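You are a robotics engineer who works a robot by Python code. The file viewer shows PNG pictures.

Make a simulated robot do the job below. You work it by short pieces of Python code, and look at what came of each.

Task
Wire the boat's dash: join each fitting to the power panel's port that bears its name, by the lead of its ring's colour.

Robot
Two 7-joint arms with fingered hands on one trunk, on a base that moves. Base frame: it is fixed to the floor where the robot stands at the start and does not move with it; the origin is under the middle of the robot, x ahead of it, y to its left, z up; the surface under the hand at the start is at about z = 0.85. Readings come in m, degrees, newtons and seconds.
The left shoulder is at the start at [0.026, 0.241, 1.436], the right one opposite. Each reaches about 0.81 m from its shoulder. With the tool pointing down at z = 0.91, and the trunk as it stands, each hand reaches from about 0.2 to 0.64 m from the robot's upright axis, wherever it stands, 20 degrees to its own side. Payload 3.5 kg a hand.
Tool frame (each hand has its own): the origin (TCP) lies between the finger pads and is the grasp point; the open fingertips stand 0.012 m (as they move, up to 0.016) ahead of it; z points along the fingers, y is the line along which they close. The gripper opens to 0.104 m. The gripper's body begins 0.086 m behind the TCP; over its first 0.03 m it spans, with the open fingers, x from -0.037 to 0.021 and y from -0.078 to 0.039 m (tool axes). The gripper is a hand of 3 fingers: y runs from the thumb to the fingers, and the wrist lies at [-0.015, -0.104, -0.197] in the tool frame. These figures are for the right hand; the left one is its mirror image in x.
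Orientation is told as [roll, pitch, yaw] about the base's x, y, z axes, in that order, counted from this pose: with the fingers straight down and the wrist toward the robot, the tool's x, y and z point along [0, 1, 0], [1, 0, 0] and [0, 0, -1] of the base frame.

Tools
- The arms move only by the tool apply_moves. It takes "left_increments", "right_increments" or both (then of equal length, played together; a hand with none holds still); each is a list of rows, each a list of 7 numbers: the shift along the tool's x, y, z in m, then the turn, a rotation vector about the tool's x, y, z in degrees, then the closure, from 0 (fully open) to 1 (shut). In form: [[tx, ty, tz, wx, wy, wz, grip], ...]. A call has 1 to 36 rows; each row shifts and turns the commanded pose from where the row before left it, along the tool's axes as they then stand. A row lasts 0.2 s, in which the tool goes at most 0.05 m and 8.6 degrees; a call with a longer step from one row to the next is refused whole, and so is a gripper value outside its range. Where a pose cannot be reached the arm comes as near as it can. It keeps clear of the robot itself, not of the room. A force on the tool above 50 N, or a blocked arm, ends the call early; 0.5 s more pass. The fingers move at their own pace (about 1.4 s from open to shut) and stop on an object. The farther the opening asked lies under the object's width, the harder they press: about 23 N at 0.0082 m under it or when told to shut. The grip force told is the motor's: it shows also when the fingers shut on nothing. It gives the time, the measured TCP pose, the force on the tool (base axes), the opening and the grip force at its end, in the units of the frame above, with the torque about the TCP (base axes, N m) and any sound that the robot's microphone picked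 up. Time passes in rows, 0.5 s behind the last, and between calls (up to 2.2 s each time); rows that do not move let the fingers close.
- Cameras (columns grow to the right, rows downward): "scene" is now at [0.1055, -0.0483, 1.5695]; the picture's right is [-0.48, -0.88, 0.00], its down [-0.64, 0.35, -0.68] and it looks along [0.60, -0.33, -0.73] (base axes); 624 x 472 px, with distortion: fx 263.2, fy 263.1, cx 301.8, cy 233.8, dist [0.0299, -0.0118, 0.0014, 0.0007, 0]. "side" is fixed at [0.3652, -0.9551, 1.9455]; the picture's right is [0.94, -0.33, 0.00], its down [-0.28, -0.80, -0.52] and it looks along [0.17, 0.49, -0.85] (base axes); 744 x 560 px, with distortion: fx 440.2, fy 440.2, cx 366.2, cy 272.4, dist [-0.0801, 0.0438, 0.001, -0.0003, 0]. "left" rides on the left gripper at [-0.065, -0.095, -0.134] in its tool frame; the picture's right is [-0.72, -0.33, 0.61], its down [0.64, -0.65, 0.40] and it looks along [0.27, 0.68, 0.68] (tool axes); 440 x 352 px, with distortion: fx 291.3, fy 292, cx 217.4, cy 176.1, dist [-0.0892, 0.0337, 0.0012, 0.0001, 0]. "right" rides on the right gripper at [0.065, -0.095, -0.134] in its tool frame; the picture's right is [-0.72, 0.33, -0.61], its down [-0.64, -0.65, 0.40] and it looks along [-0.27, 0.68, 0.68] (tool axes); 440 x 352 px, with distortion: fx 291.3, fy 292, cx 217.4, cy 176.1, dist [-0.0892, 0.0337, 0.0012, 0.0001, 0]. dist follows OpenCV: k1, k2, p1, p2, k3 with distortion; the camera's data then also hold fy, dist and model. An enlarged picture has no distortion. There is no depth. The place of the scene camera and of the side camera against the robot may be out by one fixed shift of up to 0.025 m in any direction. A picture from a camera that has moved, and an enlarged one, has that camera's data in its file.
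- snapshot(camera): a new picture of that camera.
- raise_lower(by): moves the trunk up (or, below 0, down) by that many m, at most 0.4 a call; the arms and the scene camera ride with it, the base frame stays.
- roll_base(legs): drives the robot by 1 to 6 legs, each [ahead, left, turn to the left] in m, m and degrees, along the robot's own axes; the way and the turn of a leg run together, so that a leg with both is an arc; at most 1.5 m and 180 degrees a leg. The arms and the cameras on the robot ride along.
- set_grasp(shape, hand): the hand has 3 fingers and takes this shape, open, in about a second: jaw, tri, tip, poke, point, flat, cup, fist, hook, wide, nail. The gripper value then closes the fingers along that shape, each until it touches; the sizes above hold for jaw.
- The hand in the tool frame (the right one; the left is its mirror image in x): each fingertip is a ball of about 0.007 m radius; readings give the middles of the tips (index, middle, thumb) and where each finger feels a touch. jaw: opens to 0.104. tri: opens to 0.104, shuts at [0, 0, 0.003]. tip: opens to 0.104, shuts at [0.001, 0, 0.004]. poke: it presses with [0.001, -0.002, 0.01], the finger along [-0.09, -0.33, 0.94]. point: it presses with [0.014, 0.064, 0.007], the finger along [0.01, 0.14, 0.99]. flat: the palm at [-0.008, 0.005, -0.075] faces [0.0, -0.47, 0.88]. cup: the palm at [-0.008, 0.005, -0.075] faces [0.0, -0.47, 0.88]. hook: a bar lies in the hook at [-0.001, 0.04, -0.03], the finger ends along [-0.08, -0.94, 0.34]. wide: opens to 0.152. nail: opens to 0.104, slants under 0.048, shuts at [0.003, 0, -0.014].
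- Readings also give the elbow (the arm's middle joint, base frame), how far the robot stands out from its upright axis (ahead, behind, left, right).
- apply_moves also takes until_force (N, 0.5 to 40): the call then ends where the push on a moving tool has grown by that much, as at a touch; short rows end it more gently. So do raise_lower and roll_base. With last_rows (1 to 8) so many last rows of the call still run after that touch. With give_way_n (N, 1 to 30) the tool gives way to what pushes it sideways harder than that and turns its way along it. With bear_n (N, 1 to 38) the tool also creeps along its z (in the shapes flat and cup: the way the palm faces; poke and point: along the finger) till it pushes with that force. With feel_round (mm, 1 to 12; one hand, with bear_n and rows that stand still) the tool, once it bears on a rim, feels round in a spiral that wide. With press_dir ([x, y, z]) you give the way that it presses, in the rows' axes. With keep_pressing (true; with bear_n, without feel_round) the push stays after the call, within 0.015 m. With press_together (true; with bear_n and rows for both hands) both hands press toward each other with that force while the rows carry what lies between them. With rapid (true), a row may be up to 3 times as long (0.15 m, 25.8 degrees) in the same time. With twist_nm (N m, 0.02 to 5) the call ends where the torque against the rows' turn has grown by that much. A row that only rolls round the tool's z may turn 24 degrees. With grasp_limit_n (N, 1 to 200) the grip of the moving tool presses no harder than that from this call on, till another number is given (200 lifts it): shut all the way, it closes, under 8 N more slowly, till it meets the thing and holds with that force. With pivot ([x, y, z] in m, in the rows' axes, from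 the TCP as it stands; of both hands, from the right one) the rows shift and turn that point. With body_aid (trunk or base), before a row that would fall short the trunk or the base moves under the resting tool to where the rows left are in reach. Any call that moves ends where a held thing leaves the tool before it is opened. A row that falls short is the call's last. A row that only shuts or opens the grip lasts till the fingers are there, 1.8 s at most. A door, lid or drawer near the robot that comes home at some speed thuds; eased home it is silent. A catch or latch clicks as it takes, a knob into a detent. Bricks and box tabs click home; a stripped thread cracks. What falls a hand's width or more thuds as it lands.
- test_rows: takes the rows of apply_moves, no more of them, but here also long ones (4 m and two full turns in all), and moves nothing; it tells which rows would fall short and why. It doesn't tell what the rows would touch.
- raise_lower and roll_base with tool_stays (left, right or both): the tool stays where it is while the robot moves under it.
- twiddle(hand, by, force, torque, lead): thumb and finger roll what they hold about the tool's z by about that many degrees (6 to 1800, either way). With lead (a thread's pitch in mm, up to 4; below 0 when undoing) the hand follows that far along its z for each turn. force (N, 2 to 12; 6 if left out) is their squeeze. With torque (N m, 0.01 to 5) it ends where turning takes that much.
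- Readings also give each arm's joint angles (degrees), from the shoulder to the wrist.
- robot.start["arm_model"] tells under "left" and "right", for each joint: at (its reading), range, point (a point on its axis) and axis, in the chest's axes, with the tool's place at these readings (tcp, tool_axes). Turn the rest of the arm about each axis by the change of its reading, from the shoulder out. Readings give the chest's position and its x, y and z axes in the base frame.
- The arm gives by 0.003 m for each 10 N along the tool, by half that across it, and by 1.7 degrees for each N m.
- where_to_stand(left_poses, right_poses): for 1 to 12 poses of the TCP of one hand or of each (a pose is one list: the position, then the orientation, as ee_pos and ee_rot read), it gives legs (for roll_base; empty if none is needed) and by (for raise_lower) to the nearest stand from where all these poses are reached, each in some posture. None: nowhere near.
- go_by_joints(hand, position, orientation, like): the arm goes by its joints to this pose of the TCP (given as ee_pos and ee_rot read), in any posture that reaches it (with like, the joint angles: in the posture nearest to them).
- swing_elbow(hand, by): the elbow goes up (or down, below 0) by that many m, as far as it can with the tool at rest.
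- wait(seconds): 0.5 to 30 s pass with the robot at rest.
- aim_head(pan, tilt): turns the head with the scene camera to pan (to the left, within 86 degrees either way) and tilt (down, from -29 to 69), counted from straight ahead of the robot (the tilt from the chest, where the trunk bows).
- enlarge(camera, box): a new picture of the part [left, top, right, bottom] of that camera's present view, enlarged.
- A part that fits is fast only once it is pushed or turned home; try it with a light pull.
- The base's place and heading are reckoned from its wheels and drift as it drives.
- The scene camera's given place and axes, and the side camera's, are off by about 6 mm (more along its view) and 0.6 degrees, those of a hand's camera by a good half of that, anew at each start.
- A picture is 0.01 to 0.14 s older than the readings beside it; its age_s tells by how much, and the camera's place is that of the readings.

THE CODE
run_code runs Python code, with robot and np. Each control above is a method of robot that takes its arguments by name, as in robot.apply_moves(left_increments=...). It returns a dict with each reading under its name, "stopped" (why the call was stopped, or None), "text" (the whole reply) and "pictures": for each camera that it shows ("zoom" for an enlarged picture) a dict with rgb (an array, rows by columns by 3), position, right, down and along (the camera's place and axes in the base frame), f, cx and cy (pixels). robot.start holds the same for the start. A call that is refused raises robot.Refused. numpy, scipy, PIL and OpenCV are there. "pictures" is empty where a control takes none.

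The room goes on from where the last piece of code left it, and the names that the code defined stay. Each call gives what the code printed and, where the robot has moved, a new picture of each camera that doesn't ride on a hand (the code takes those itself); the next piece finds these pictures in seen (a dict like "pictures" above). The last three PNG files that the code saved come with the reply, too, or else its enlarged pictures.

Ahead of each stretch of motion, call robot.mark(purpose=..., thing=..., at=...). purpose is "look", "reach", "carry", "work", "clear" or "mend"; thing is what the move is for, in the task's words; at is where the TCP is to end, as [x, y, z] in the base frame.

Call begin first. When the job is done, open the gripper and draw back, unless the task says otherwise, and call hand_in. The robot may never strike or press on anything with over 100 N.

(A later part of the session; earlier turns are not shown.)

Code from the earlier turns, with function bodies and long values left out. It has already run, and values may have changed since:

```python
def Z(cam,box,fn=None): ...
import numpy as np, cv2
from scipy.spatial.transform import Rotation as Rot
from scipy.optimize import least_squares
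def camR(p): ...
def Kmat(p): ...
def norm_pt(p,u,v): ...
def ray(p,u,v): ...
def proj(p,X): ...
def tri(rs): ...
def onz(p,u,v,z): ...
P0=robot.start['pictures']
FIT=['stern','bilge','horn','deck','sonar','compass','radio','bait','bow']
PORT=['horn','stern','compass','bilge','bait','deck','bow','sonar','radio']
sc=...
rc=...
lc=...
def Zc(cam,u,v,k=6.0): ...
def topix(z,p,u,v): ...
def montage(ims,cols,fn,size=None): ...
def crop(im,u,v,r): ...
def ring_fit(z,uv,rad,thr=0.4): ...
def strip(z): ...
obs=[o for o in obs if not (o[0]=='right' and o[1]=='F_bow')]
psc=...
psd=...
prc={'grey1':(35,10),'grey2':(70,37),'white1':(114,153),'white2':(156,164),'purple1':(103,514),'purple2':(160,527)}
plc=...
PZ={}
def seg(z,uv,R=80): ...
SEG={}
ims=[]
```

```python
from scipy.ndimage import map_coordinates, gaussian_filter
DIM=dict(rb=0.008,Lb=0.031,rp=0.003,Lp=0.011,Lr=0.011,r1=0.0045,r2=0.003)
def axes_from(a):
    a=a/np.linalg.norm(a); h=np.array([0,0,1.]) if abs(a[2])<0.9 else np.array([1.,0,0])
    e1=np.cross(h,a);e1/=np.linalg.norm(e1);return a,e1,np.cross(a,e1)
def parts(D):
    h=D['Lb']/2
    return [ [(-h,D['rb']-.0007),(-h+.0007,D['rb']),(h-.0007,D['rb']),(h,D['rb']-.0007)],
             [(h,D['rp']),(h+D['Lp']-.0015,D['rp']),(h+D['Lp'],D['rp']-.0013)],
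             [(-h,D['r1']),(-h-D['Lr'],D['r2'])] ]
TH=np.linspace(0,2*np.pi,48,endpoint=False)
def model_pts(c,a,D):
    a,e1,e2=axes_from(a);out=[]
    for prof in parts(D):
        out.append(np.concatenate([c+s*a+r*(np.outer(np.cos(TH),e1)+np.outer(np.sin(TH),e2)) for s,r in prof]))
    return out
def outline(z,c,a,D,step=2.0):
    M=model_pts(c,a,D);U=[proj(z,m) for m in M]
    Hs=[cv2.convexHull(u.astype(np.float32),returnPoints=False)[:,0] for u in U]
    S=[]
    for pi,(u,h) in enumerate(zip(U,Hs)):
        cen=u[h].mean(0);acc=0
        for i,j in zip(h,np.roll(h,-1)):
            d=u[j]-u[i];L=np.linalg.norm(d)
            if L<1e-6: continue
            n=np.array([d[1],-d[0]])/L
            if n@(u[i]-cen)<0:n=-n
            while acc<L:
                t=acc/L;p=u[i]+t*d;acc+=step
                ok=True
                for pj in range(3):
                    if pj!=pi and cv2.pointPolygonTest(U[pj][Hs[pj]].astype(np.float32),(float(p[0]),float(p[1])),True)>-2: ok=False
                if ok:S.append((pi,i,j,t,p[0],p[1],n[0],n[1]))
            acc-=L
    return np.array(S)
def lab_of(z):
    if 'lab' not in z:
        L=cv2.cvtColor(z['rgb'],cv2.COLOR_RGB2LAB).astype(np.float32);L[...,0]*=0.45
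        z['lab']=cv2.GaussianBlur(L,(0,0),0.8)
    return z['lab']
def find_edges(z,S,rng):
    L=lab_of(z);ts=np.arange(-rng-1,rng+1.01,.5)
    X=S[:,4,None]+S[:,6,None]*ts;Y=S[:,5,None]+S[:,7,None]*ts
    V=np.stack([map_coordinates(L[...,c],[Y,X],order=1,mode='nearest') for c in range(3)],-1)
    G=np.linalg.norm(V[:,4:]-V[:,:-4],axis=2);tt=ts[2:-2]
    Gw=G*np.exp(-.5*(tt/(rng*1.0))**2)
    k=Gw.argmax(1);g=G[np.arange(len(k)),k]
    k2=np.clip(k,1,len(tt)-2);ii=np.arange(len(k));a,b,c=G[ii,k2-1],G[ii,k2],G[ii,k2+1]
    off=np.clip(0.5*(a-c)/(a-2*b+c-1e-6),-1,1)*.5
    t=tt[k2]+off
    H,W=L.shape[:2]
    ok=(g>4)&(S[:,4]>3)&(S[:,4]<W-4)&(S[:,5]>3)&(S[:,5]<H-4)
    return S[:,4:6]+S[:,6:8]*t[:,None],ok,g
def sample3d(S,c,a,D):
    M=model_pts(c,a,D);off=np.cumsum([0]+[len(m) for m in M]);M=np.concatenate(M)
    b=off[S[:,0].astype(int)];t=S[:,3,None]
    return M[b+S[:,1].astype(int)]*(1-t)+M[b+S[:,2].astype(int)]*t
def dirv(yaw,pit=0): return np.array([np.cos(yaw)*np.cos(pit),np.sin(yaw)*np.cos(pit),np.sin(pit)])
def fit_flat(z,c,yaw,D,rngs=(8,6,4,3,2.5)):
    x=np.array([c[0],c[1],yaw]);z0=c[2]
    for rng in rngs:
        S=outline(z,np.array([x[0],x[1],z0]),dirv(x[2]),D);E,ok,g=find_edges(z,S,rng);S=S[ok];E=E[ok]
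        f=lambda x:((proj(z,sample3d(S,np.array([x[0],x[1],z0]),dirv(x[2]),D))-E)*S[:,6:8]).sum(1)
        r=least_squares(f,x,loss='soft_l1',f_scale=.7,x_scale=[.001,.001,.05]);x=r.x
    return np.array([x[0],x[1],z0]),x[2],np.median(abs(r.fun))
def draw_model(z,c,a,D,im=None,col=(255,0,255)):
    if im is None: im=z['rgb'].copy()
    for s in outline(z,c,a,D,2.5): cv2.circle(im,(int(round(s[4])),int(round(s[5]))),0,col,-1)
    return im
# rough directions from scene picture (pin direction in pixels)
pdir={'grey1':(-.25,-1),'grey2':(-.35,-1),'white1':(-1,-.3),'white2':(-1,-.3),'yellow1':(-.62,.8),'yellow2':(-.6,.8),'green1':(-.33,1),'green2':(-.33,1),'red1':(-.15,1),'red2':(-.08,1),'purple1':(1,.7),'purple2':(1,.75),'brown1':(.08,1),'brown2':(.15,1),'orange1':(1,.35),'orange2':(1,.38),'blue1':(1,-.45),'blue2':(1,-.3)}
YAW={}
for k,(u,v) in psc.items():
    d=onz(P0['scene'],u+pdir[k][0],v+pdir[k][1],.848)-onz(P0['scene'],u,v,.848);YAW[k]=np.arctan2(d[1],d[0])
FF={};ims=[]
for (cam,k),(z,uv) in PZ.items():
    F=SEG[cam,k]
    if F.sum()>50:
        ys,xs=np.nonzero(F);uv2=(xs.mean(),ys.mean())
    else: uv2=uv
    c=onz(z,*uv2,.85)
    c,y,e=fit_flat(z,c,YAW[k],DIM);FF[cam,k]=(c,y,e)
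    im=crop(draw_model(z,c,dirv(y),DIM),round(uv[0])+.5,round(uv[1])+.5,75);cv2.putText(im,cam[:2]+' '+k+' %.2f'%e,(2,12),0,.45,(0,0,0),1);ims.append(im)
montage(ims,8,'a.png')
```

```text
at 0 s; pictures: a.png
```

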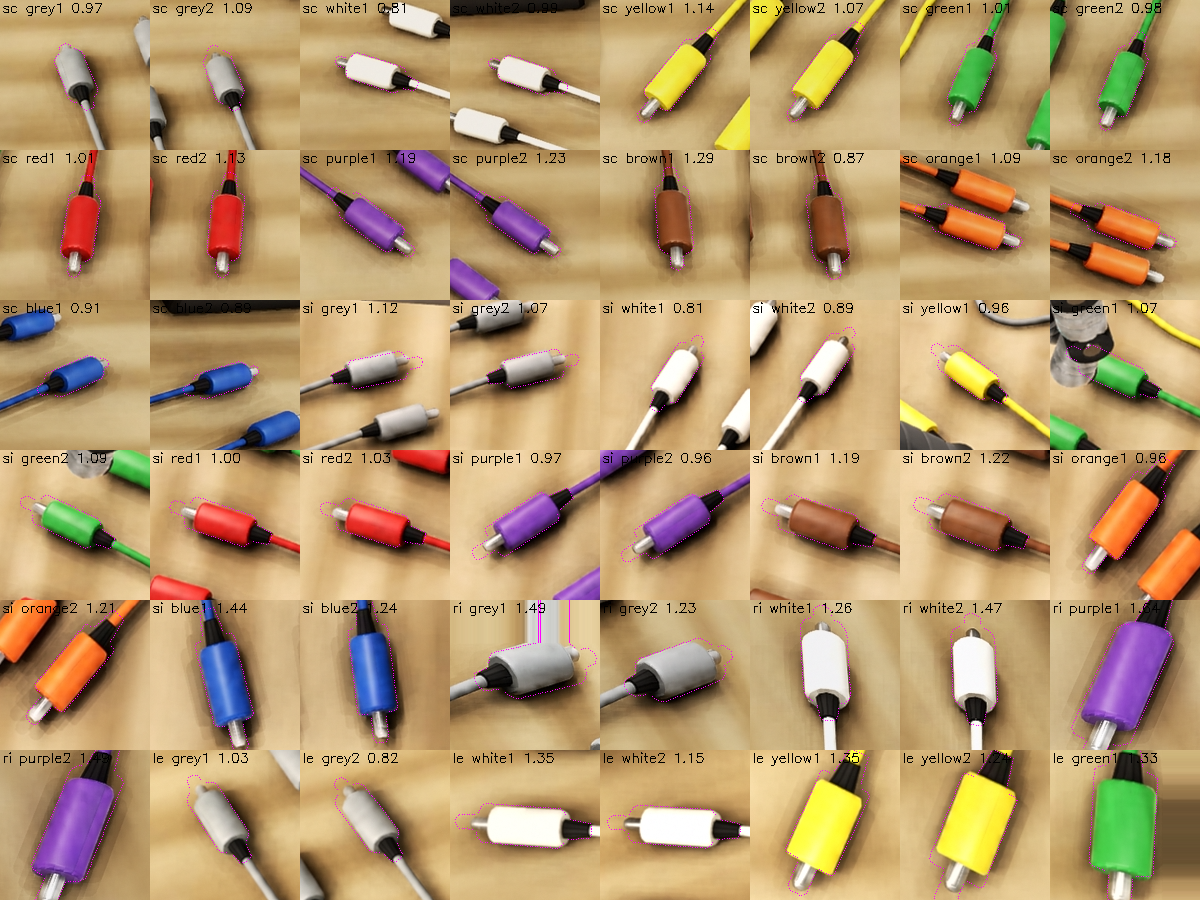

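```python
DIM=dict(rb=0.007,Lb=0.028,rp=0.0027,Lp=0.009,Lr=0.009,r1=0.0042,r2=0.0025)
good=[('right','purple1'),('right','purple2'),('left','yellow1'),('left','yellow2'),('left','white1'),('left','white2'),('side','orange1'),('side','orange2'),('side','red1'),('side','red2'),('side','blue1'),('side','blue2'),('scene','red1'),('scene','red2')]
def seed(cam,k):
    z,uv=PZ[cam,k];F=SEG[cam,k]
    if F.sum()>50:
        ys,xs=np.nonzero(F);uv=(xs.mean(),ys.mean())
    return onz(z,*uv,.85)
st={g:(seed(*g),YAW[g[1]]) for g in good}
keys=list(DIM)
for it in range(4):
    data=[]
    for g in good:
        z=PZ[g][0];c,y,e=fit_flat(z,*st[g],DIM,rngs=(8,6,4) if it==0 else (4,));st[g]=(c,y)
        S=outline(z,c,dirv(y),DIM);E,ok,_=find_edges(z,S,5 if it<2 else 3);data.append((z,S[ok],E[ok],c,y))
    def f(x):
        D=dict(zip(keys,x[:7]));r=[]
        for n,(z,S,E,c,y) in enumerate(data):
            p=x[7+3*n:10+3*n]
            r.append(((proj(z,sample3d(S,c+[p[0],p[1],0],dirv(y+p[2]*50),D))-E)*S[:,6:8]).sum(1))
        return np.concatenate(r+[(x[:7]-[DIM[k] for k in keys])*1000])
    r=least_squares(f,np.r_[[DIM[k] for k in keys],np.zeros(3*len(data))],loss='soft_l1',f_scale=.7,x_scale=.001,max_nfev=8)
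    DIM=dict(zip(keys,r.x[:7]));print({k:round(v*1000,2) for k,v in DIM.items()},np.median(abs(r.fun)))
FF={};ims=[]
for (cam,k),(z,uv) in PZ.items():
    c,y,e=fit_flat(z,seed(cam,k),YAW[k],DIM);FF[cam,k]=(c,y,e)
    im=crop(draw_model(z,c,dirv(y),DIM),round(uv[0])+.5,round(uv[1])+.5,75);cv2.putText(im,cam[:2]+' '+k+' %.2f'%e,(2,12),0,.45,(0,0,0),1);ims.append(im)
montage(ims,8,'a.png')
```

```text
{'rb': np.float64(7.44), 'Lb': np.float64(27.89), 'rp': np.float64(2.51), 'Lp': np.float64(8.93), 'Lr': np.float64(10.08), 'r1': np.float64(4.17), 'r2': np.float64(2.7)} 0.2712834905334319
{'rb': np.float64(7.44), 'Lb': np.float64(27.87), 'rp': np.float64(2.49), 'Lp': np.float64(8.91), 'Lr': np.float64(10.12), 'r1': np.float64(4.16), 'r2': np.float64(2.73)} 0.2776215648786328
{'rb': np.float64(7.45), 'Lb': np.float64(27.87), 'rp': np.float64(2.58), 'Lp': np.float64(8.9), 'Lr': np.float64(10.11), 'r1': np.float64(4.16), 'r2': np.float64(2.73)} 0.2753865976580878
{'rb': np.float64(7.45), 'Lb': np.float64(27.87), 'rp': np.float64(2.62), 'Lp': np.float64(8.91), 'Lr': np.float64(10.11), 'r1': np.float64(4.16), 'r2': np.float64(2.73)} 0.26632058234867373
at 0 s; pictures: a.png
```

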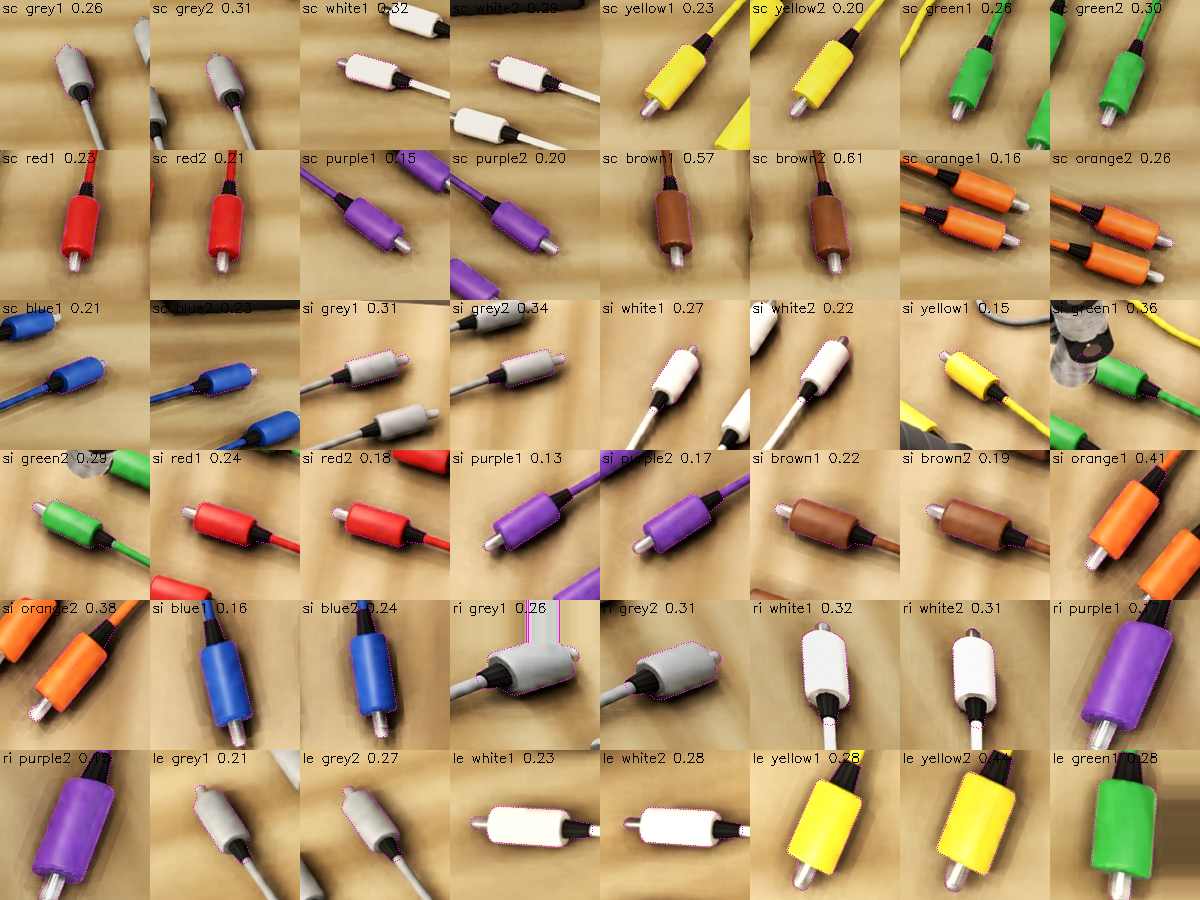

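```python
DIM=dict(rb=0.0075,Lb=0.028,rp=0.0026,Lp=0.009,Lr=0.010,r1=0.0042,r2=0.0027)
CAMS=['scene','side','right','left']
pobs=[(cam,k,strip({a:b for a,b in PZ[cam,k][0].items() if a!='lab'}),*proj(PZ[cam,k][0],FF[cam,k][0])) for (cam,k) in PZ]
def corr(p,d):
    # d: shift (camera axes) and rotation vector (camera axes)
    R=camR(p);R2=Rot.from_rotvec(d[3:6]).as_matrix().T@R
    q=dict(p);q['position']=np.array(p['position'])+R.T@d[:3];q['right'],q['down'],q['along']=R2;return q
PK=list(psc)
def board(b):
    th=b[0];n=dirv(th);t=np.array([np.sin(th),-np.cos(th),0])
    out={}
    for i,k in enumerate(FIT): out['F_'+k]=n*b[1]+t*(b[2]+(i-4)*b[3])+[0,0,b[4]]
    for i,k in enumerate(PORT): out['P_'+k]=n*b[5]+t*(b[6]+(i-4)*b[7])+[0,0,b[8]]
    return out
def fBA(x):
    d={c:x[6*i:6*i+6] for i,c in enumerate(CAMS)};B=board(x[24:33]);zp=x[33]
    r=[]
    for cam,k,z,u,v,*_ in obs: r.append((proj(corr(z,d[cam]),B[k])-[u,v])/.5)
    for cam,k,z,u,v in pobs:
        i=PK.index(k);r.append((proj(corr(z,d[cam]),[x[34+2*i],x[35+2*i],zp])-[u,v])/.6)
    for c in CAMS:
        s=(.015,.01) if c in('scene','side') else (.003,.005)
        r.append(d[c][:3]/s[0]);r.append(d[c][3:]/s[1])
    return np.concatenate(r)
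th=np.radians(-26)
x0=np.r_[np.zeros(24),th,.82,.15,.11,.88,.88,.15,.062,1.015,.85,np.concatenate([FF['scene',k][0][:2] for k in PK])]
r=least_squares(fBA,x0,loss='soft_l1',x_scale=.01);x=r.x
for i,c in enumerate(CAMS): print(c,x[6*i:6*i+3],np.degrees(x[6*i+3:6*i+6]))
print('board',np.degrees(x[24]),x[25:33],'zp',x[33]); print(np.round(r.fun,1))
cov=np.linalg.inv(r.jac.T@r.jac);print(np.sqrt(np.diag(cov))[24:36])
CAL={c:x[6*i:6*i+6].copy() for i,c in enumerate(CAMS)};BP=x[24:33].copy();SOCK=board(BP);ZP=x[33]
PL={}
for i,k in enumerate(PK):
    ys=[FF[c,k][1] for c in CAMS if (c,k) in FF]
    PL[k]=(np.array([x[34+2*i],x[35+2*i],ZP]),np.angle(np.mean(np.exp(1j*np.array(ys)))))
    print(k,PL[k][0],np.round(np.degrees(ys),1))
for k in SOCK: print(k,SOCK[k])
```

```text
scene [-0.0113  0.0049  0.0082] [ 0.0949  0.4114 -0.0177]
side [ 0.0026 -0.0053 -0.0037] [ 0.0792  0.2705 -0.2496]
right [ 0.0018 -0.0012  0.003 ] [ 0.1704 -0.0065  0.3119]
left [ 0.0005  0.0037 -0.0027] [-0.017   0.1496 -0.0055]
board -24.439881293318344 [0.8288 0.1656 0.1103 0.8763 0.8798 0.1656 0.0633 1.0119] zp 0.8403890901005515
[ 0.3 -0.7  0.2  0.   0.1 -0.1  0.1 -0.3  0.4 -0.4  0.1 -0.2 -0.1 -0.5 -0.2 -0.   0.4  0.3 -0.1  0.3 -0.1 -0.1 -0.   0.  -0.2  0.2  0.3 -0.2  0.1  0.1  0.2
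  0.  -0.1  0.3 -0.2 -0.1 -0.1  0.2 -0.3  0.2 -0.1  0.4 -0.3  0.1 -0.  -0.1  0.3 -0.2 -0.1 -0.1  0.1  0.3  0.1  0.1 -0.1 -0.3 -0.1 -0.  -0.2 -0.   0.  -0.4
 -0.4  0.5 -0.2  0.5 -0.1 -0.  -0.1 -0.2  0.2 -0.2 -0.2  0.6 -0.1  0.2  0.2  0.  -0.1  0.5 -0.4  0.1 -0.1 -0.  -0.3  0.   0.2  0.1  0.  -0.   0.1 -0.  -0.1
  0.  -0.6 -0.2  0.4 -0.1  0.2 -0.2 -0.6  0.  -0.6 -0.3  1.1 -0.1 -0.3  1.1 -0.1 -0.6 -0.3 -0.1 -0.4  0.2 -0.2  0.2  0.3  0.1  1.6  0.7  0.1 -0.2 -0.  -0.
  0.  -0.1 -0.1 -0.2 -0.2  0.1  0.1 -0.4 -0.1 -0.2 -0.2  0.4 -0.4  0.3  0.2 -0.5  0.2  0.2  0.3 -0.   0.4 -0.7  0.1 -0.4  0.  -0.2  0.1  0.1  0.1  0.2  0.4
 -0.2  0.5 -0.  -0.1 -0.2 -0.  -0.5  0.2  0.   0.  -0.   0.   0.6 -0.8  0.3  0.5  0.2  0.7 -0.   0.2 -0.4 -0.2  0.1  0.5 -0.4  0.6 -0.4  1.   0.6 -0.   1.1
  0.2  1.2 -0.9 -0.1  0.5 -0. ]
[0.0036 0.0065 0.0031 0.0014 0.0083 0.0069 0.0031 0.0008 0.0068 0.0087 0.0074 0.0051]
grey1 [0.8306 0.0424 0.8404] [1.2 1.1 1.1 1.2]
grey2 [ 0.8313 -0.0024  0.8404] [0.6 1.6 1.1 1.4]
white1 [ 0.7394 -0.1433  0.8404] [41.2 41.7 42.1 41.5]
white2 [ 0.7658 -0.18    0.8404] [38.8 39.2 39.6 39.1]
yellow1 [ 0.5129 -0.042   0.8404] [120.1 119.8 120.3]
yellow2 [ 0.4726 -0.0622  0.8404] [121.8 121.7]
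green1 [ 0.4921 -0.1767  0.8404] [134. 133. 134.]
green2 [ 0.4527 -0.2009  0.8404] [132.  131.6]
red1 [ 0.4251 -0.2512  0.8404] [141.3 140.8]
red2 [ 0.3931 -0.2843  0.8404] [143.  142.2]
purple1 [ 0.4262 -0.3898  0.8404] [-162.3 -162.6 -162.2]
purple2 [ 0.442  -0.4353  0.8404] [-162.5 -163.2 -163. ]
brown1 [ 0.302  -0.4772  0.8404] [142.2 141.6]
brown2 [ 0.2727 -0.5115  0.8404] [142.5 141.8]
orange1 [ 0.3149 -0.7089  0.8404] [-144.4 -144.7]
orange2 [ 0.3289 -0.7342  0.8404] [-148.2 -148.7]
blue1 [ 0.4187 -0.8253  0.8404] [-94.2 -94.7]
blue2 [ 0.4625 -0.8326  0.8404] [-100.9 -101.3]
F_stern [ 0.8686 -0.092   0.8763]
F_bilge [ 0.823  -0.1924  0.8763]
F_horn [ 0.7773 -0.2928  0.8763]
F_deck [ 0.7317 -0.3932  0.8763]
F_sonar [ 0.6861 -0.4936  0.8763]
F_compass [ 0.6404 -0.594   0.8763]
F_radio [ 0.5948 -0.6944  0.8763]
F_bait [ 0.5492 -0.7948  0.8763]
F_bow [ 0.5036 -0.8952  0.8763]
P_horn [ 0.8373 -0.2841  1.0119]
P_stern [ 0.8111 -0.3418  1.0119]
P_compass [ 0.7849 -0.3994  1.0119]
P_bilge [ 0.7587 -0.4571  1.0119]
P_bait [ 0.7325 -0.5147  1.0119]
P_deck [ 0.7063 -0.5724  1.0119]
P_bow [ 0.6801 -0.63    1.0119]
P_sonar [ 0.6538 -0.6877  1.0119]
P_radio [ 0.6276 -0.7453  1.0119]
at 0 s; pictures: none, as the robot has not moved
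```

```python
za=Z('side',[335,245,405,315],'a.png')
zb=Z('side',[335,345,405,415],'b.png')
zc=Z('side',[0,0,400,420],'c.png')
print(strip(zc))
```

```text
{'position': array([ 0.3652, -0.9551,  1.9455]), 'right': array([ 0.9428, -0.3333,  0.    ]), 'down': array([-0.2845, -0.8049, -0.5208]), 'along': array([ 0.1736,  0.491 , -0.8537]), 'f': 570.7, 'cx': 512.7, 'cy': 366.4, 'age_s': 0.064}
at 0 s; pictures: a.png, b.png, c.png
```

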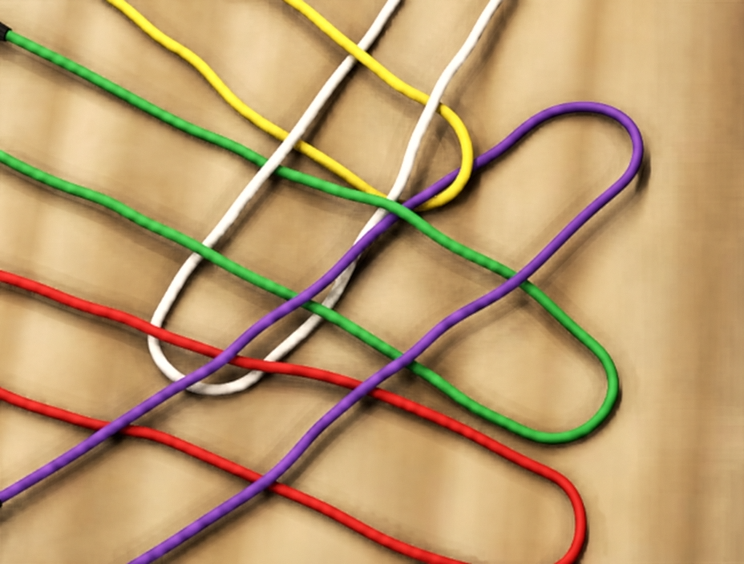

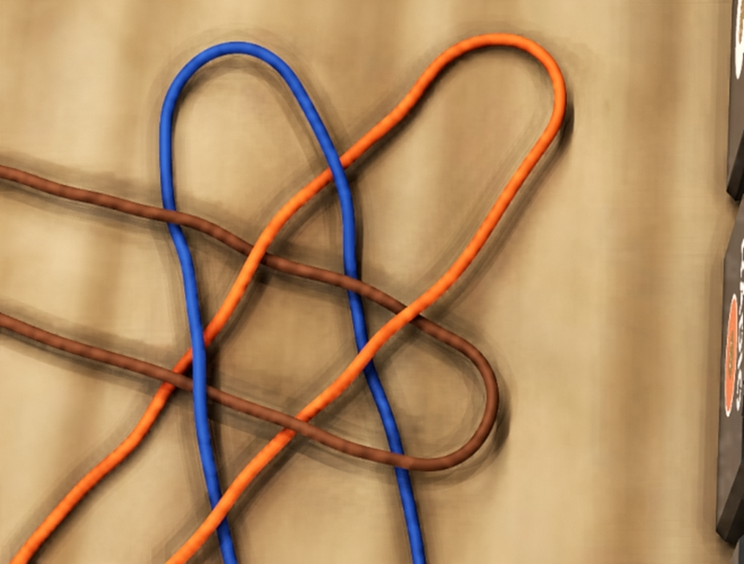

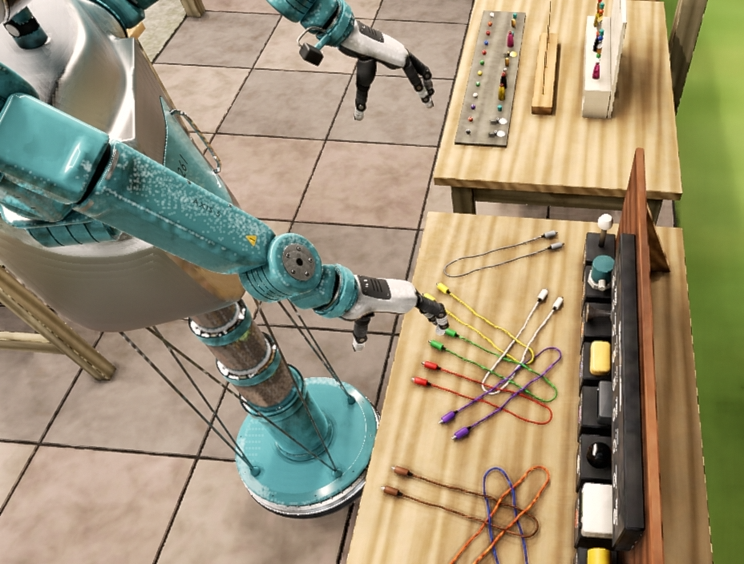

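```python
zd=Z('right',[45,120,155,225],'a.png')
ze=Z('scene',[100,290,580,440],'b.png')
zf=Z('scene',[355,220,465,300],'c.png')
print(strip(ze))
```

```text
{'position': array([ 0.1055, -0.0483,  1.5695]), 'right': array([-0.4801, -0.8772,  0.    ]), 'down': array([-0.6424,  0.3516, -0.6809]), 'along': array([ 0.5973, -0.3269, -0.7324]), 'f': 348.3, 'cx': 263.5, 'cy': 149.5, 'age_s': 0.043}
at 0 s; pictures: a.png, b.png, c.png
```

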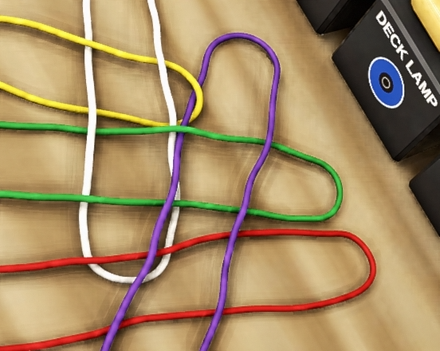

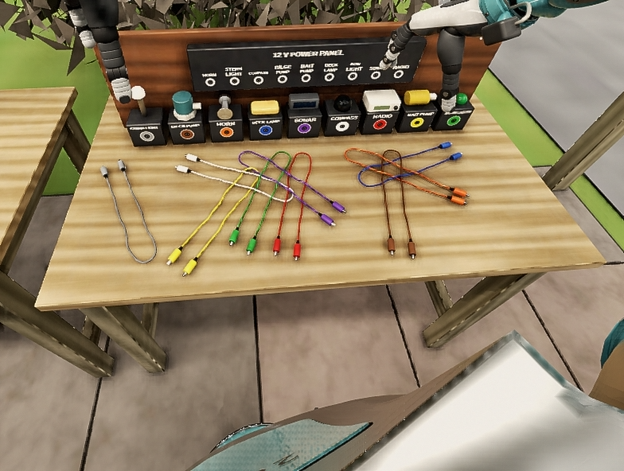

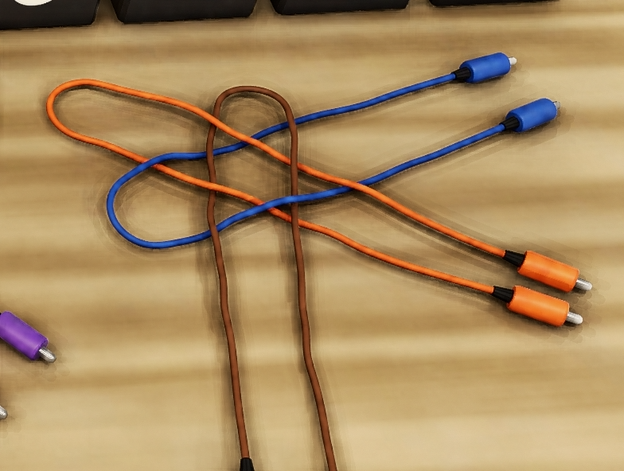

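```python
TH0=BP[0];RB=Rot.from_euler('z',TH0).as_matrix()
toB=lambda X:np.array(X)@RB
ZT=ZP-.0075
zz=corr(ze,CAL['scene'])
for nm,uv,h in [('nearL',(34,306),ZT),('nearR',(603,261),ZT),('legL foot',(155,372),0),('legR foot',(432,346),0),('legL top',(100,312),ZT-.1),('boardbottomL',(100,140),ZT)]: print(nm,toB(onz(zz,*uv,h)))
zs=corr(zc,CAL['side'])
for nm,uv,h in [('nearL',(429,211),ZT),('near',(347,563),ZT),('farL',(682,228),ZT),('base rim',(382,430),.2),('base rim',(236,460),.2)]: print(nm,toB(onz(zs,*uv,h)))
def onX(p,u,v,X):
    o,d=ray(p,u,v);n=RB[:,0];return o+d*(X-o@n)/(d@n)
zs0=corr(P0['scene'],CAL['scene'])
print('panel top',toB(onX(zs0,330,156,BP[5])),'panel bottom',toB(onX(zs0,330,186,BP[5])))
for X in (.895,.9,.91):print('board top',toB(onX(zs0,330,142,X)))
print('fit top',toB(onX(zs0,333,208,BP[1])),'fit bottom',toB(onX(zs0,333,224.5,BP[1])))
for k in PL: print(k,toB(PL[k][0])[:2],round(np.degrees(PL[k][1]-TH0)))
# lead length of grey
zg=corr(Z('side',[300,150,420,240]),CAL['side'])
pts=[(545,146),(480,168),(430,186),(380,196),(320,212),(270,231),(220,241),(180,245),(140,260),(105,278),(88,297),(88,315),(105,331),(135,336),(185,326),(230,305),(280,292),(330,282),(400,260),(470,238),(530,219),(576,203)]
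Q=np.array([onz(zg,*p,ZT+.002) for p in pts]);print('grey len',np.linalg.norm(np.diff(Q,axis=0),axis=1).sum())
import inspect
print([m for m in dir(robot) if not m.startswith('_')])
```

```text
nearL [0.4009 0.4461 0.8329]
nearR [ 0.4033 -0.7688  0.8329]
legL foot [0.437  0.3942 0.    ]
legR foot [ 0.4413 -0.7033 -0.    ]
legL top [0.4148 0.3531 0.7329]
boardbottomL [0.8678 0.4264 0.8329]
nearL [0.4033 0.4455 0.8329]
near [ 0.4027 -0.4969  0.8329]
farL [1.0944 0.4462 0.8329]
base rim [0.2312 0.0629 0.2   ]
base rim [-0.2197 -0.086   0.2   ]
panel top [ 0.8798 -0.1439  1.1059] panel bottom [ 0.8798 -0.1542  0.9856]
board top [ 0.895  -0.1427  1.1464]
board top [ 0.9    -0.1437  1.1437]
board top [ 0.91   -0.1457  1.1384]
fit top [ 0.8288 -0.1626  0.9249] fit bottom [ 0.8288 -0.1705  0.8396]
grey1 [0.7386 0.3823] 26
grey2 [0.7578 0.3418] 26
white1 [0.7324 0.1754] 66
white2 [0.7716 0.1529] 64
yellow1 [0.4843 0.174 ] 145
yellow2 [0.456  0.1389] 146
green1 [0.5212 0.0427] 158
green2 [0.4953 0.0044] 156
red1 [ 0.4909 -0.0528] 166
red2 [ 0.4755 -0.0961] 167
purple1 [ 0.5493 -0.1785] -138
purple2 [ 0.5825 -0.2134] -138
brown1 [ 0.4724 -0.3095] 166
brown2 [ 0.4599 -0.3528] 167
orange1 [ 0.58   -0.5151] -120
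orange2 [ 0.6032 -0.5323] -124
blue1 [ 0.7227 -0.5781] -70
blue2 [ 0.7655 -0.5667] -77
grey len 0.58135717291288
['Refused', 'start']
at 0 s; pictures: 120_zoom.png
```

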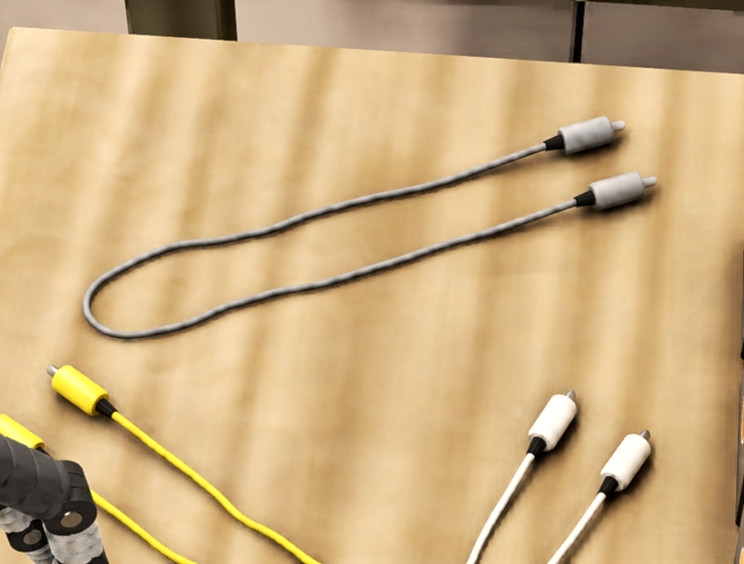

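```python
AM=robot.start['arm_model']
def rodr(a,t):
    K=np.array([[0,-a[2],a[1]],[a[2],0,-a[0]],[-a[1],a[0],0]]);return np.eye(3)+np.sin(t)*K+(1-np.cos(t))*K@K
ARM={}
for h in ('left','right'):
    m=AM[h];ax=np.array(m['axis']);ax/=np.linalg.norm(ax,axis=1)[:,None]
    ARM[h]=dict(at=np.radians(m['at']),lo=np.radians(np.array(m['range'])[:,0]),hi=np.radians(np.array(m['range'])[:,1]),pt=np.array(m['point']),ax=ax,tcp=np.array(m['tcp']),R=np.array(m['tool_axes']).T)
def fk(h,q,full=False):
    A=ARM[h];R=np.eye(3);p=np.zeros(3);pts=[];axs=[]
    for i in range(7):
        pts.append(R@A['pt'][i]+p);axs.append(R@A['ax'][i])
        Ri=rodr(A['ax'][i],q[i]-A['at'][i]);p=p+R@(A['pt'][i]-Ri@A['pt'][i]);R=R@Ri
    P=R@A['tcp']+p;Rt=R@A['R']
    return (P,Rt,np.array(pts),np.array(axs)) if full else (P,Rt)
def rvec(R): return Rot.from_matrix(R).as_rotvec()
def ik(h,P,R,q0,it=60,qref=None):
    A=ARM[h];q=q0.copy()
    for n in range(it):
        p,Rt,pts,axs=fk(h,q,True)
        e=np.r_[P-p,.25*cv2.Rodrigues(R@Rt.T)[0][:,0]]
        if np.linalg.norm(e)<2e-4: return q,True
        J=np.r_[np.cross(axs,p-pts).T,.25*axs.T]
        W=np.ones(7)
        for _ in range(3):
            Jw=J*W;dq=W*(Jw.T@np.linalg.solve(Jw@Jw.T+2e-4*np.eye(6),e))
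            bad=((q<=A['lo']+1e-6)&(dq<0))|((q>=A['hi']-1e-6)&(dq>0))
            if not bad.any():break
            W[bad]=0
        s=np.abs(dq).max();q=np.clip(q+dq*min(1,.35/max(s,1e-9)),A['lo'],A['hi'])
    return q,False
for h in ARM:
    for qd in ([0,0,0,0,0,0,0],[0,0,0,90,0,0,0],[0,20,0,90,90,0,0],[0,20,0,90,-90,0,0]):
        P,R,pts,axs=fk(h,np.radians(qd),True);print(h,qd,'tcp',P,'elbow',pts[3],'wrist',pts[5],'\n x',R[:,0],'y',R[:,1],'z',R[:,2],'ax6',axs[5])
# torso bottom
for uv in [(215,305),(245,360),(275,400),(240,290),(222,172),(130,328)]:
    o,d=ray(zs,*uv);t=-(o[:2]@d[:2])/(d[:2]@d[:2]);print(uv,o+t*d)
```

```text
left [0, 0, 0, 0, 0, 0, 0] tcp [-0.0153  0.2253 -0.8005] elbow [ 0.0487  0.2406 -0.3016] wrist [ 0.02    0.2404 -0.5801] 
 x [-0.0002  1.     -0.0001] y [ 0.7986  0.0001 -0.6019] z [-0.6019 -0.0002 -0.7986] ax6 [ 0.0001 -1.      0.0001]
left [0, 0, 0, 90, 0, 0, 0] tcp [ 0.5475  0.2254 -0.3657] elbow [ 0.0487  0.2406 -0.3016] wrist [ 0.3271  0.2405 -0.3304] 
 x [ 0.  1. -0.] y [0.6019 0.     0.7986] z [ 0.7986 -0.0001 -0.6019] ax6 [-0.     -1.     -0.0001]
left [0, 20, 0, 90, 90, 0, 0] tcp [ 0.5475  0.315  -0.3082] elbow [ 0.0487  0.3437 -0.2834] wrist [ 0.3271  0.3534 -0.3103] 
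 x [ 0.0001  0.342  -0.9397] y [0.6018 0.7505 0.2732] z [ 0.7986 -0.5656 -0.2058] ax6 [-0.     -0.3421  0.9397]
left [0, 20, 0, 90, -90, 0, 0] tcp [ 0.5475  0.3919 -0.3125] elbow [ 0.0487  0.3437 -0.2834] wrist [ 0.3271  0.3536 -0.3104] 
 x [ 0.     -0.342   0.9397] y [ 0.6019 -0.7505 -0.2731] z [0.7986 0.5656 0.2058] ax6 [-0.      0.3421 -0.9397]
right [0, 0, 0, 0, 0, 0, 0] tcp [-0.0155 -0.2255 -0.8004] elbow [ 0.0487 -0.2404 -0.3016] wrist [ 0.0198 -0.2406 -0.5801] 
 x [0.0001 1.     0.    ] y [ 0.7986 -0.0001 -0.6019] z [-0.6019  0.0001 -0.7986] ax6 [-0.0001 -1.      0.    ]
right [0, 0, 0, 90, 0, 0, 0] tcp [ 0.5475 -0.2255 -0.3658] elbow [ 0.0487 -0.2404 -0.3016] wrist [ 0.3271 -0.2405 -0.3305] 
 x [-0.0001  1.      0.    ] y [0.6019 0.     0.7986] z [ 0.7986  0.0001 -0.6019] ax6 [ 0. -1. -0.]
right [0, 20, 0, 90, 90, 0, 0] tcp [ 0.5475 -0.3152 -0.3084] elbow [ 0.0487 -0.3436 -0.2835] wrist [ 0.3271 -0.3535 -0.3104] 
 x [0.0001 0.342  0.9397] y [ 0.6019 -0.7505  0.2731] z [ 0.7986  0.5655 -0.2059] ax6 [-0.0001 -0.342  -0.9397]
right [0, 20, 0, 90, -90, 0, 0] tcp [ 0.5475 -0.3919 -0.3126] elbow [ 0.0487 -0.3436 -0.2835] wrist [ 0.3271 -0.3536 -0.3104] 
 x [-0.0002 -0.342  -0.9397] y [ 0.6018  0.7505 -0.2732] z [ 0.7987 -0.5655  0.2057] ax6 [0.0001 0.342  0.9397]
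(215, 305) [0.0074 0.0028 0.9319]
(245, 360) [-0.0095 -0.0038  0.7195]
(275, 400) [-0.0087 -0.0035  0.5033]
(240, 290) [0.0665 0.0206 0.94  ]
(222, 172) [0.1504 0.0333 1.2348]
(130, 328) [-0.1303 -0.0739  1.0092]
at 0 s; pictures: none, as the robot has not moved
```

```python
R0=np.array([[0,1,0],[1,0,0],[0,0,-1.]]).T
def rpy2R(r): return Rot.from_euler('xyz',r,degrees=True).as_matrix()@R0
def R2rpy(R): return Rot.from_matrix(R@R0.T).as_euler('xyz',degrees=True)
def gripR(h,phi,tilt,roll=0,flip=False):
    # phi: pin direction (rad, about z); tilt: hand leans back over the cable (deg); roll about the pin axis
    a=dirv(phi);s=(-1 if h=='right' else 1)*(-1 if flip else 1)
    t=np.radians(tilt);zt=np.array([0,0,-1.])*np.cos(t)+a*np.sin(t)
    xt=s*(a*np.cos(t)+np.array([0,0,1.])*np.sin(t))
    R=np.array([xt,np.cross(zt,xt),zt]).T
    return rodr(a,np.radians(roll))@R
for k,h in (('P_stern','left'),('F_stern','left'),('P_radio','right'),('F_bow','right')):
    P=SOCK[k]-.017*RB[:,0];R=gripR(h,TH0,20)
    r=robot.where_to_stand(**{h+'_poses':[list(P)+list(R2rpy(R))]});print(k,R2rpy(R),r['text'])
for dx,dz in ((.35,-.2),(.45,-.3),(.55,-.4),(.3,-.6)):
    r=robot.test_rows(right_increments=[[0.2,dx,-dz,0,0,0,0]]);print(dx,dz,r['text'])
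print(r.keys())
```

```text
P_stern [  20.        0.     -114.4399] legs: [[0.225, -0.15, 0.0], [0.0, 0.0, -30.0]]
by: -0.2
F_stern [  20.        0.     -114.4399] legs: [[0.225, 0.0, 0.0], [0.0, 0.0, -30.0]]
by: -0.3
P_radio [-20.       0.      65.5601] legs: [[0.15, -0.225, 0.0]]
by: -0.2
F_bow [-20.       0.      65.5601] legs: [[0.075, -0.375, 0.0]]
by: -0.2
0.35 -0.2 right hand would fall short: row 1 (row 1: joint 1, 2 at its end (1 is at the shoulder); short by 0.17 m and 0.0 degrees; the last pose is in reach with the trunk moved by -0.1 m; with body_aid the robot looks for a place from which the rows are in reach)
right fingertips at the last pose, as now bent (base frame): [[0.777, -0.235, 1.058], [0.778, -0.252, 1.057], [0.66, -0.241, 1.059]]
0.45 -0.3 right hand would fall short: row 1 (row 1: joint 1, 2 at its end (1 is at the shoulder); short by 0.307 m and 0.0 degrees; no clear posture reaches the last pose from here; it does with the base 0.1 m ahead and 0.0 to the left and the trunk moved by -0.3; with body_aid the robot looks for a place from which the rows are in reach)
right fingertips at the last pose, as now bent (base frame): [[0.877, -0.235, 0.958], [0.878, -0.252, 0.957], [0.76, -0.241, 0.959]]
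0.55 -0.4 right hand would fall short: row 1 (row 1: joint 1, 2 at its end (1 is at the shoulder); short by 0.445 m and 0.0 degrees; no clear posture reaches the last pose from here; it does with the base 0.2 m ahead and 0.0 to the left and the trunk moved by -0.3; with body_aid the robot looks for a place from which the rows are in reach)
right fingertips at the last pose, as now bent (base frame): [[0.977, -0.235, 0.858], [0.978, -0.252, 0.857], [0.86, -0.241, 0.859]]
0.3 -0.6 right hand would fall short: row 1 (row 1: joint 1 at its end (1 is at the shoulder); short by 0.458 m and 0.0 degrees; the last pose is in reach with the trunk moved by -0.35 m; with body_aid the robot looks for a place from which the rows are in reach)
right fingertips at the last pose, as now bent (base frame): [[0.727, -0.235, 0.658], [0.728, -0.252, 0.657], [0.61, -0.241, 0.659]]
dict_keys(['stopped', 'text', 'right hand would fall short', 'right fingertips at the last pose, as now bent (base frame)', 'pictures'])
at 0 s; pictures: scene, side
```

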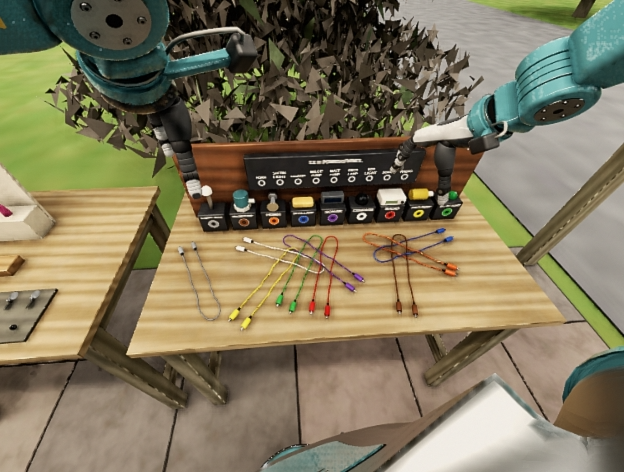

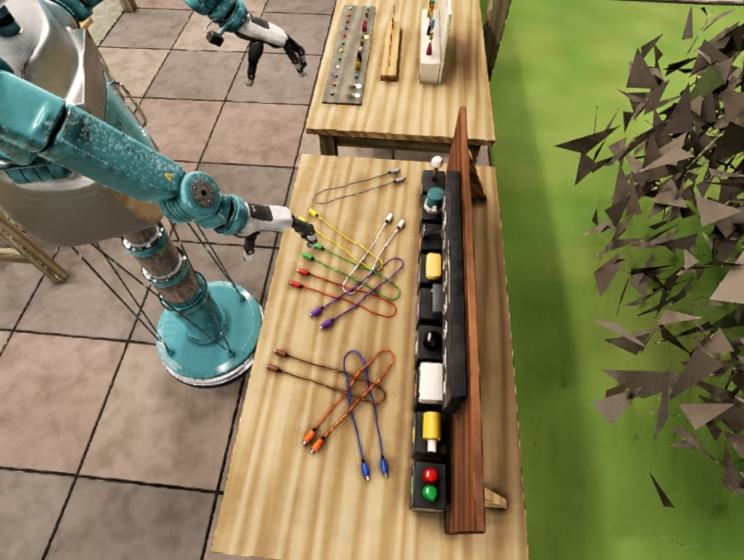

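```python
zt=Z('side',[20,40,250,340],'a.png');print(strip(zt))
zf1=Z('side',[225,15,325,95],'b.png')
zf2=Z('side',[225,190,335,270],'c.png')
```

```text
{'position': array([ 0.3652, -0.9551,  1.9455]), 'right': array([ 0.9428, -0.3333,  0.    ]), 'down': array([-0.2845, -0.8049, -0.5208]), 'along': array([ 0.1736,  0.491 , -0.8537]), 'f': 797.7, 'cx': 716.6, 'cy': 438.1, 'age_s': 0.064}
at 0 s; pictures: a.png, b.png, c.png
```

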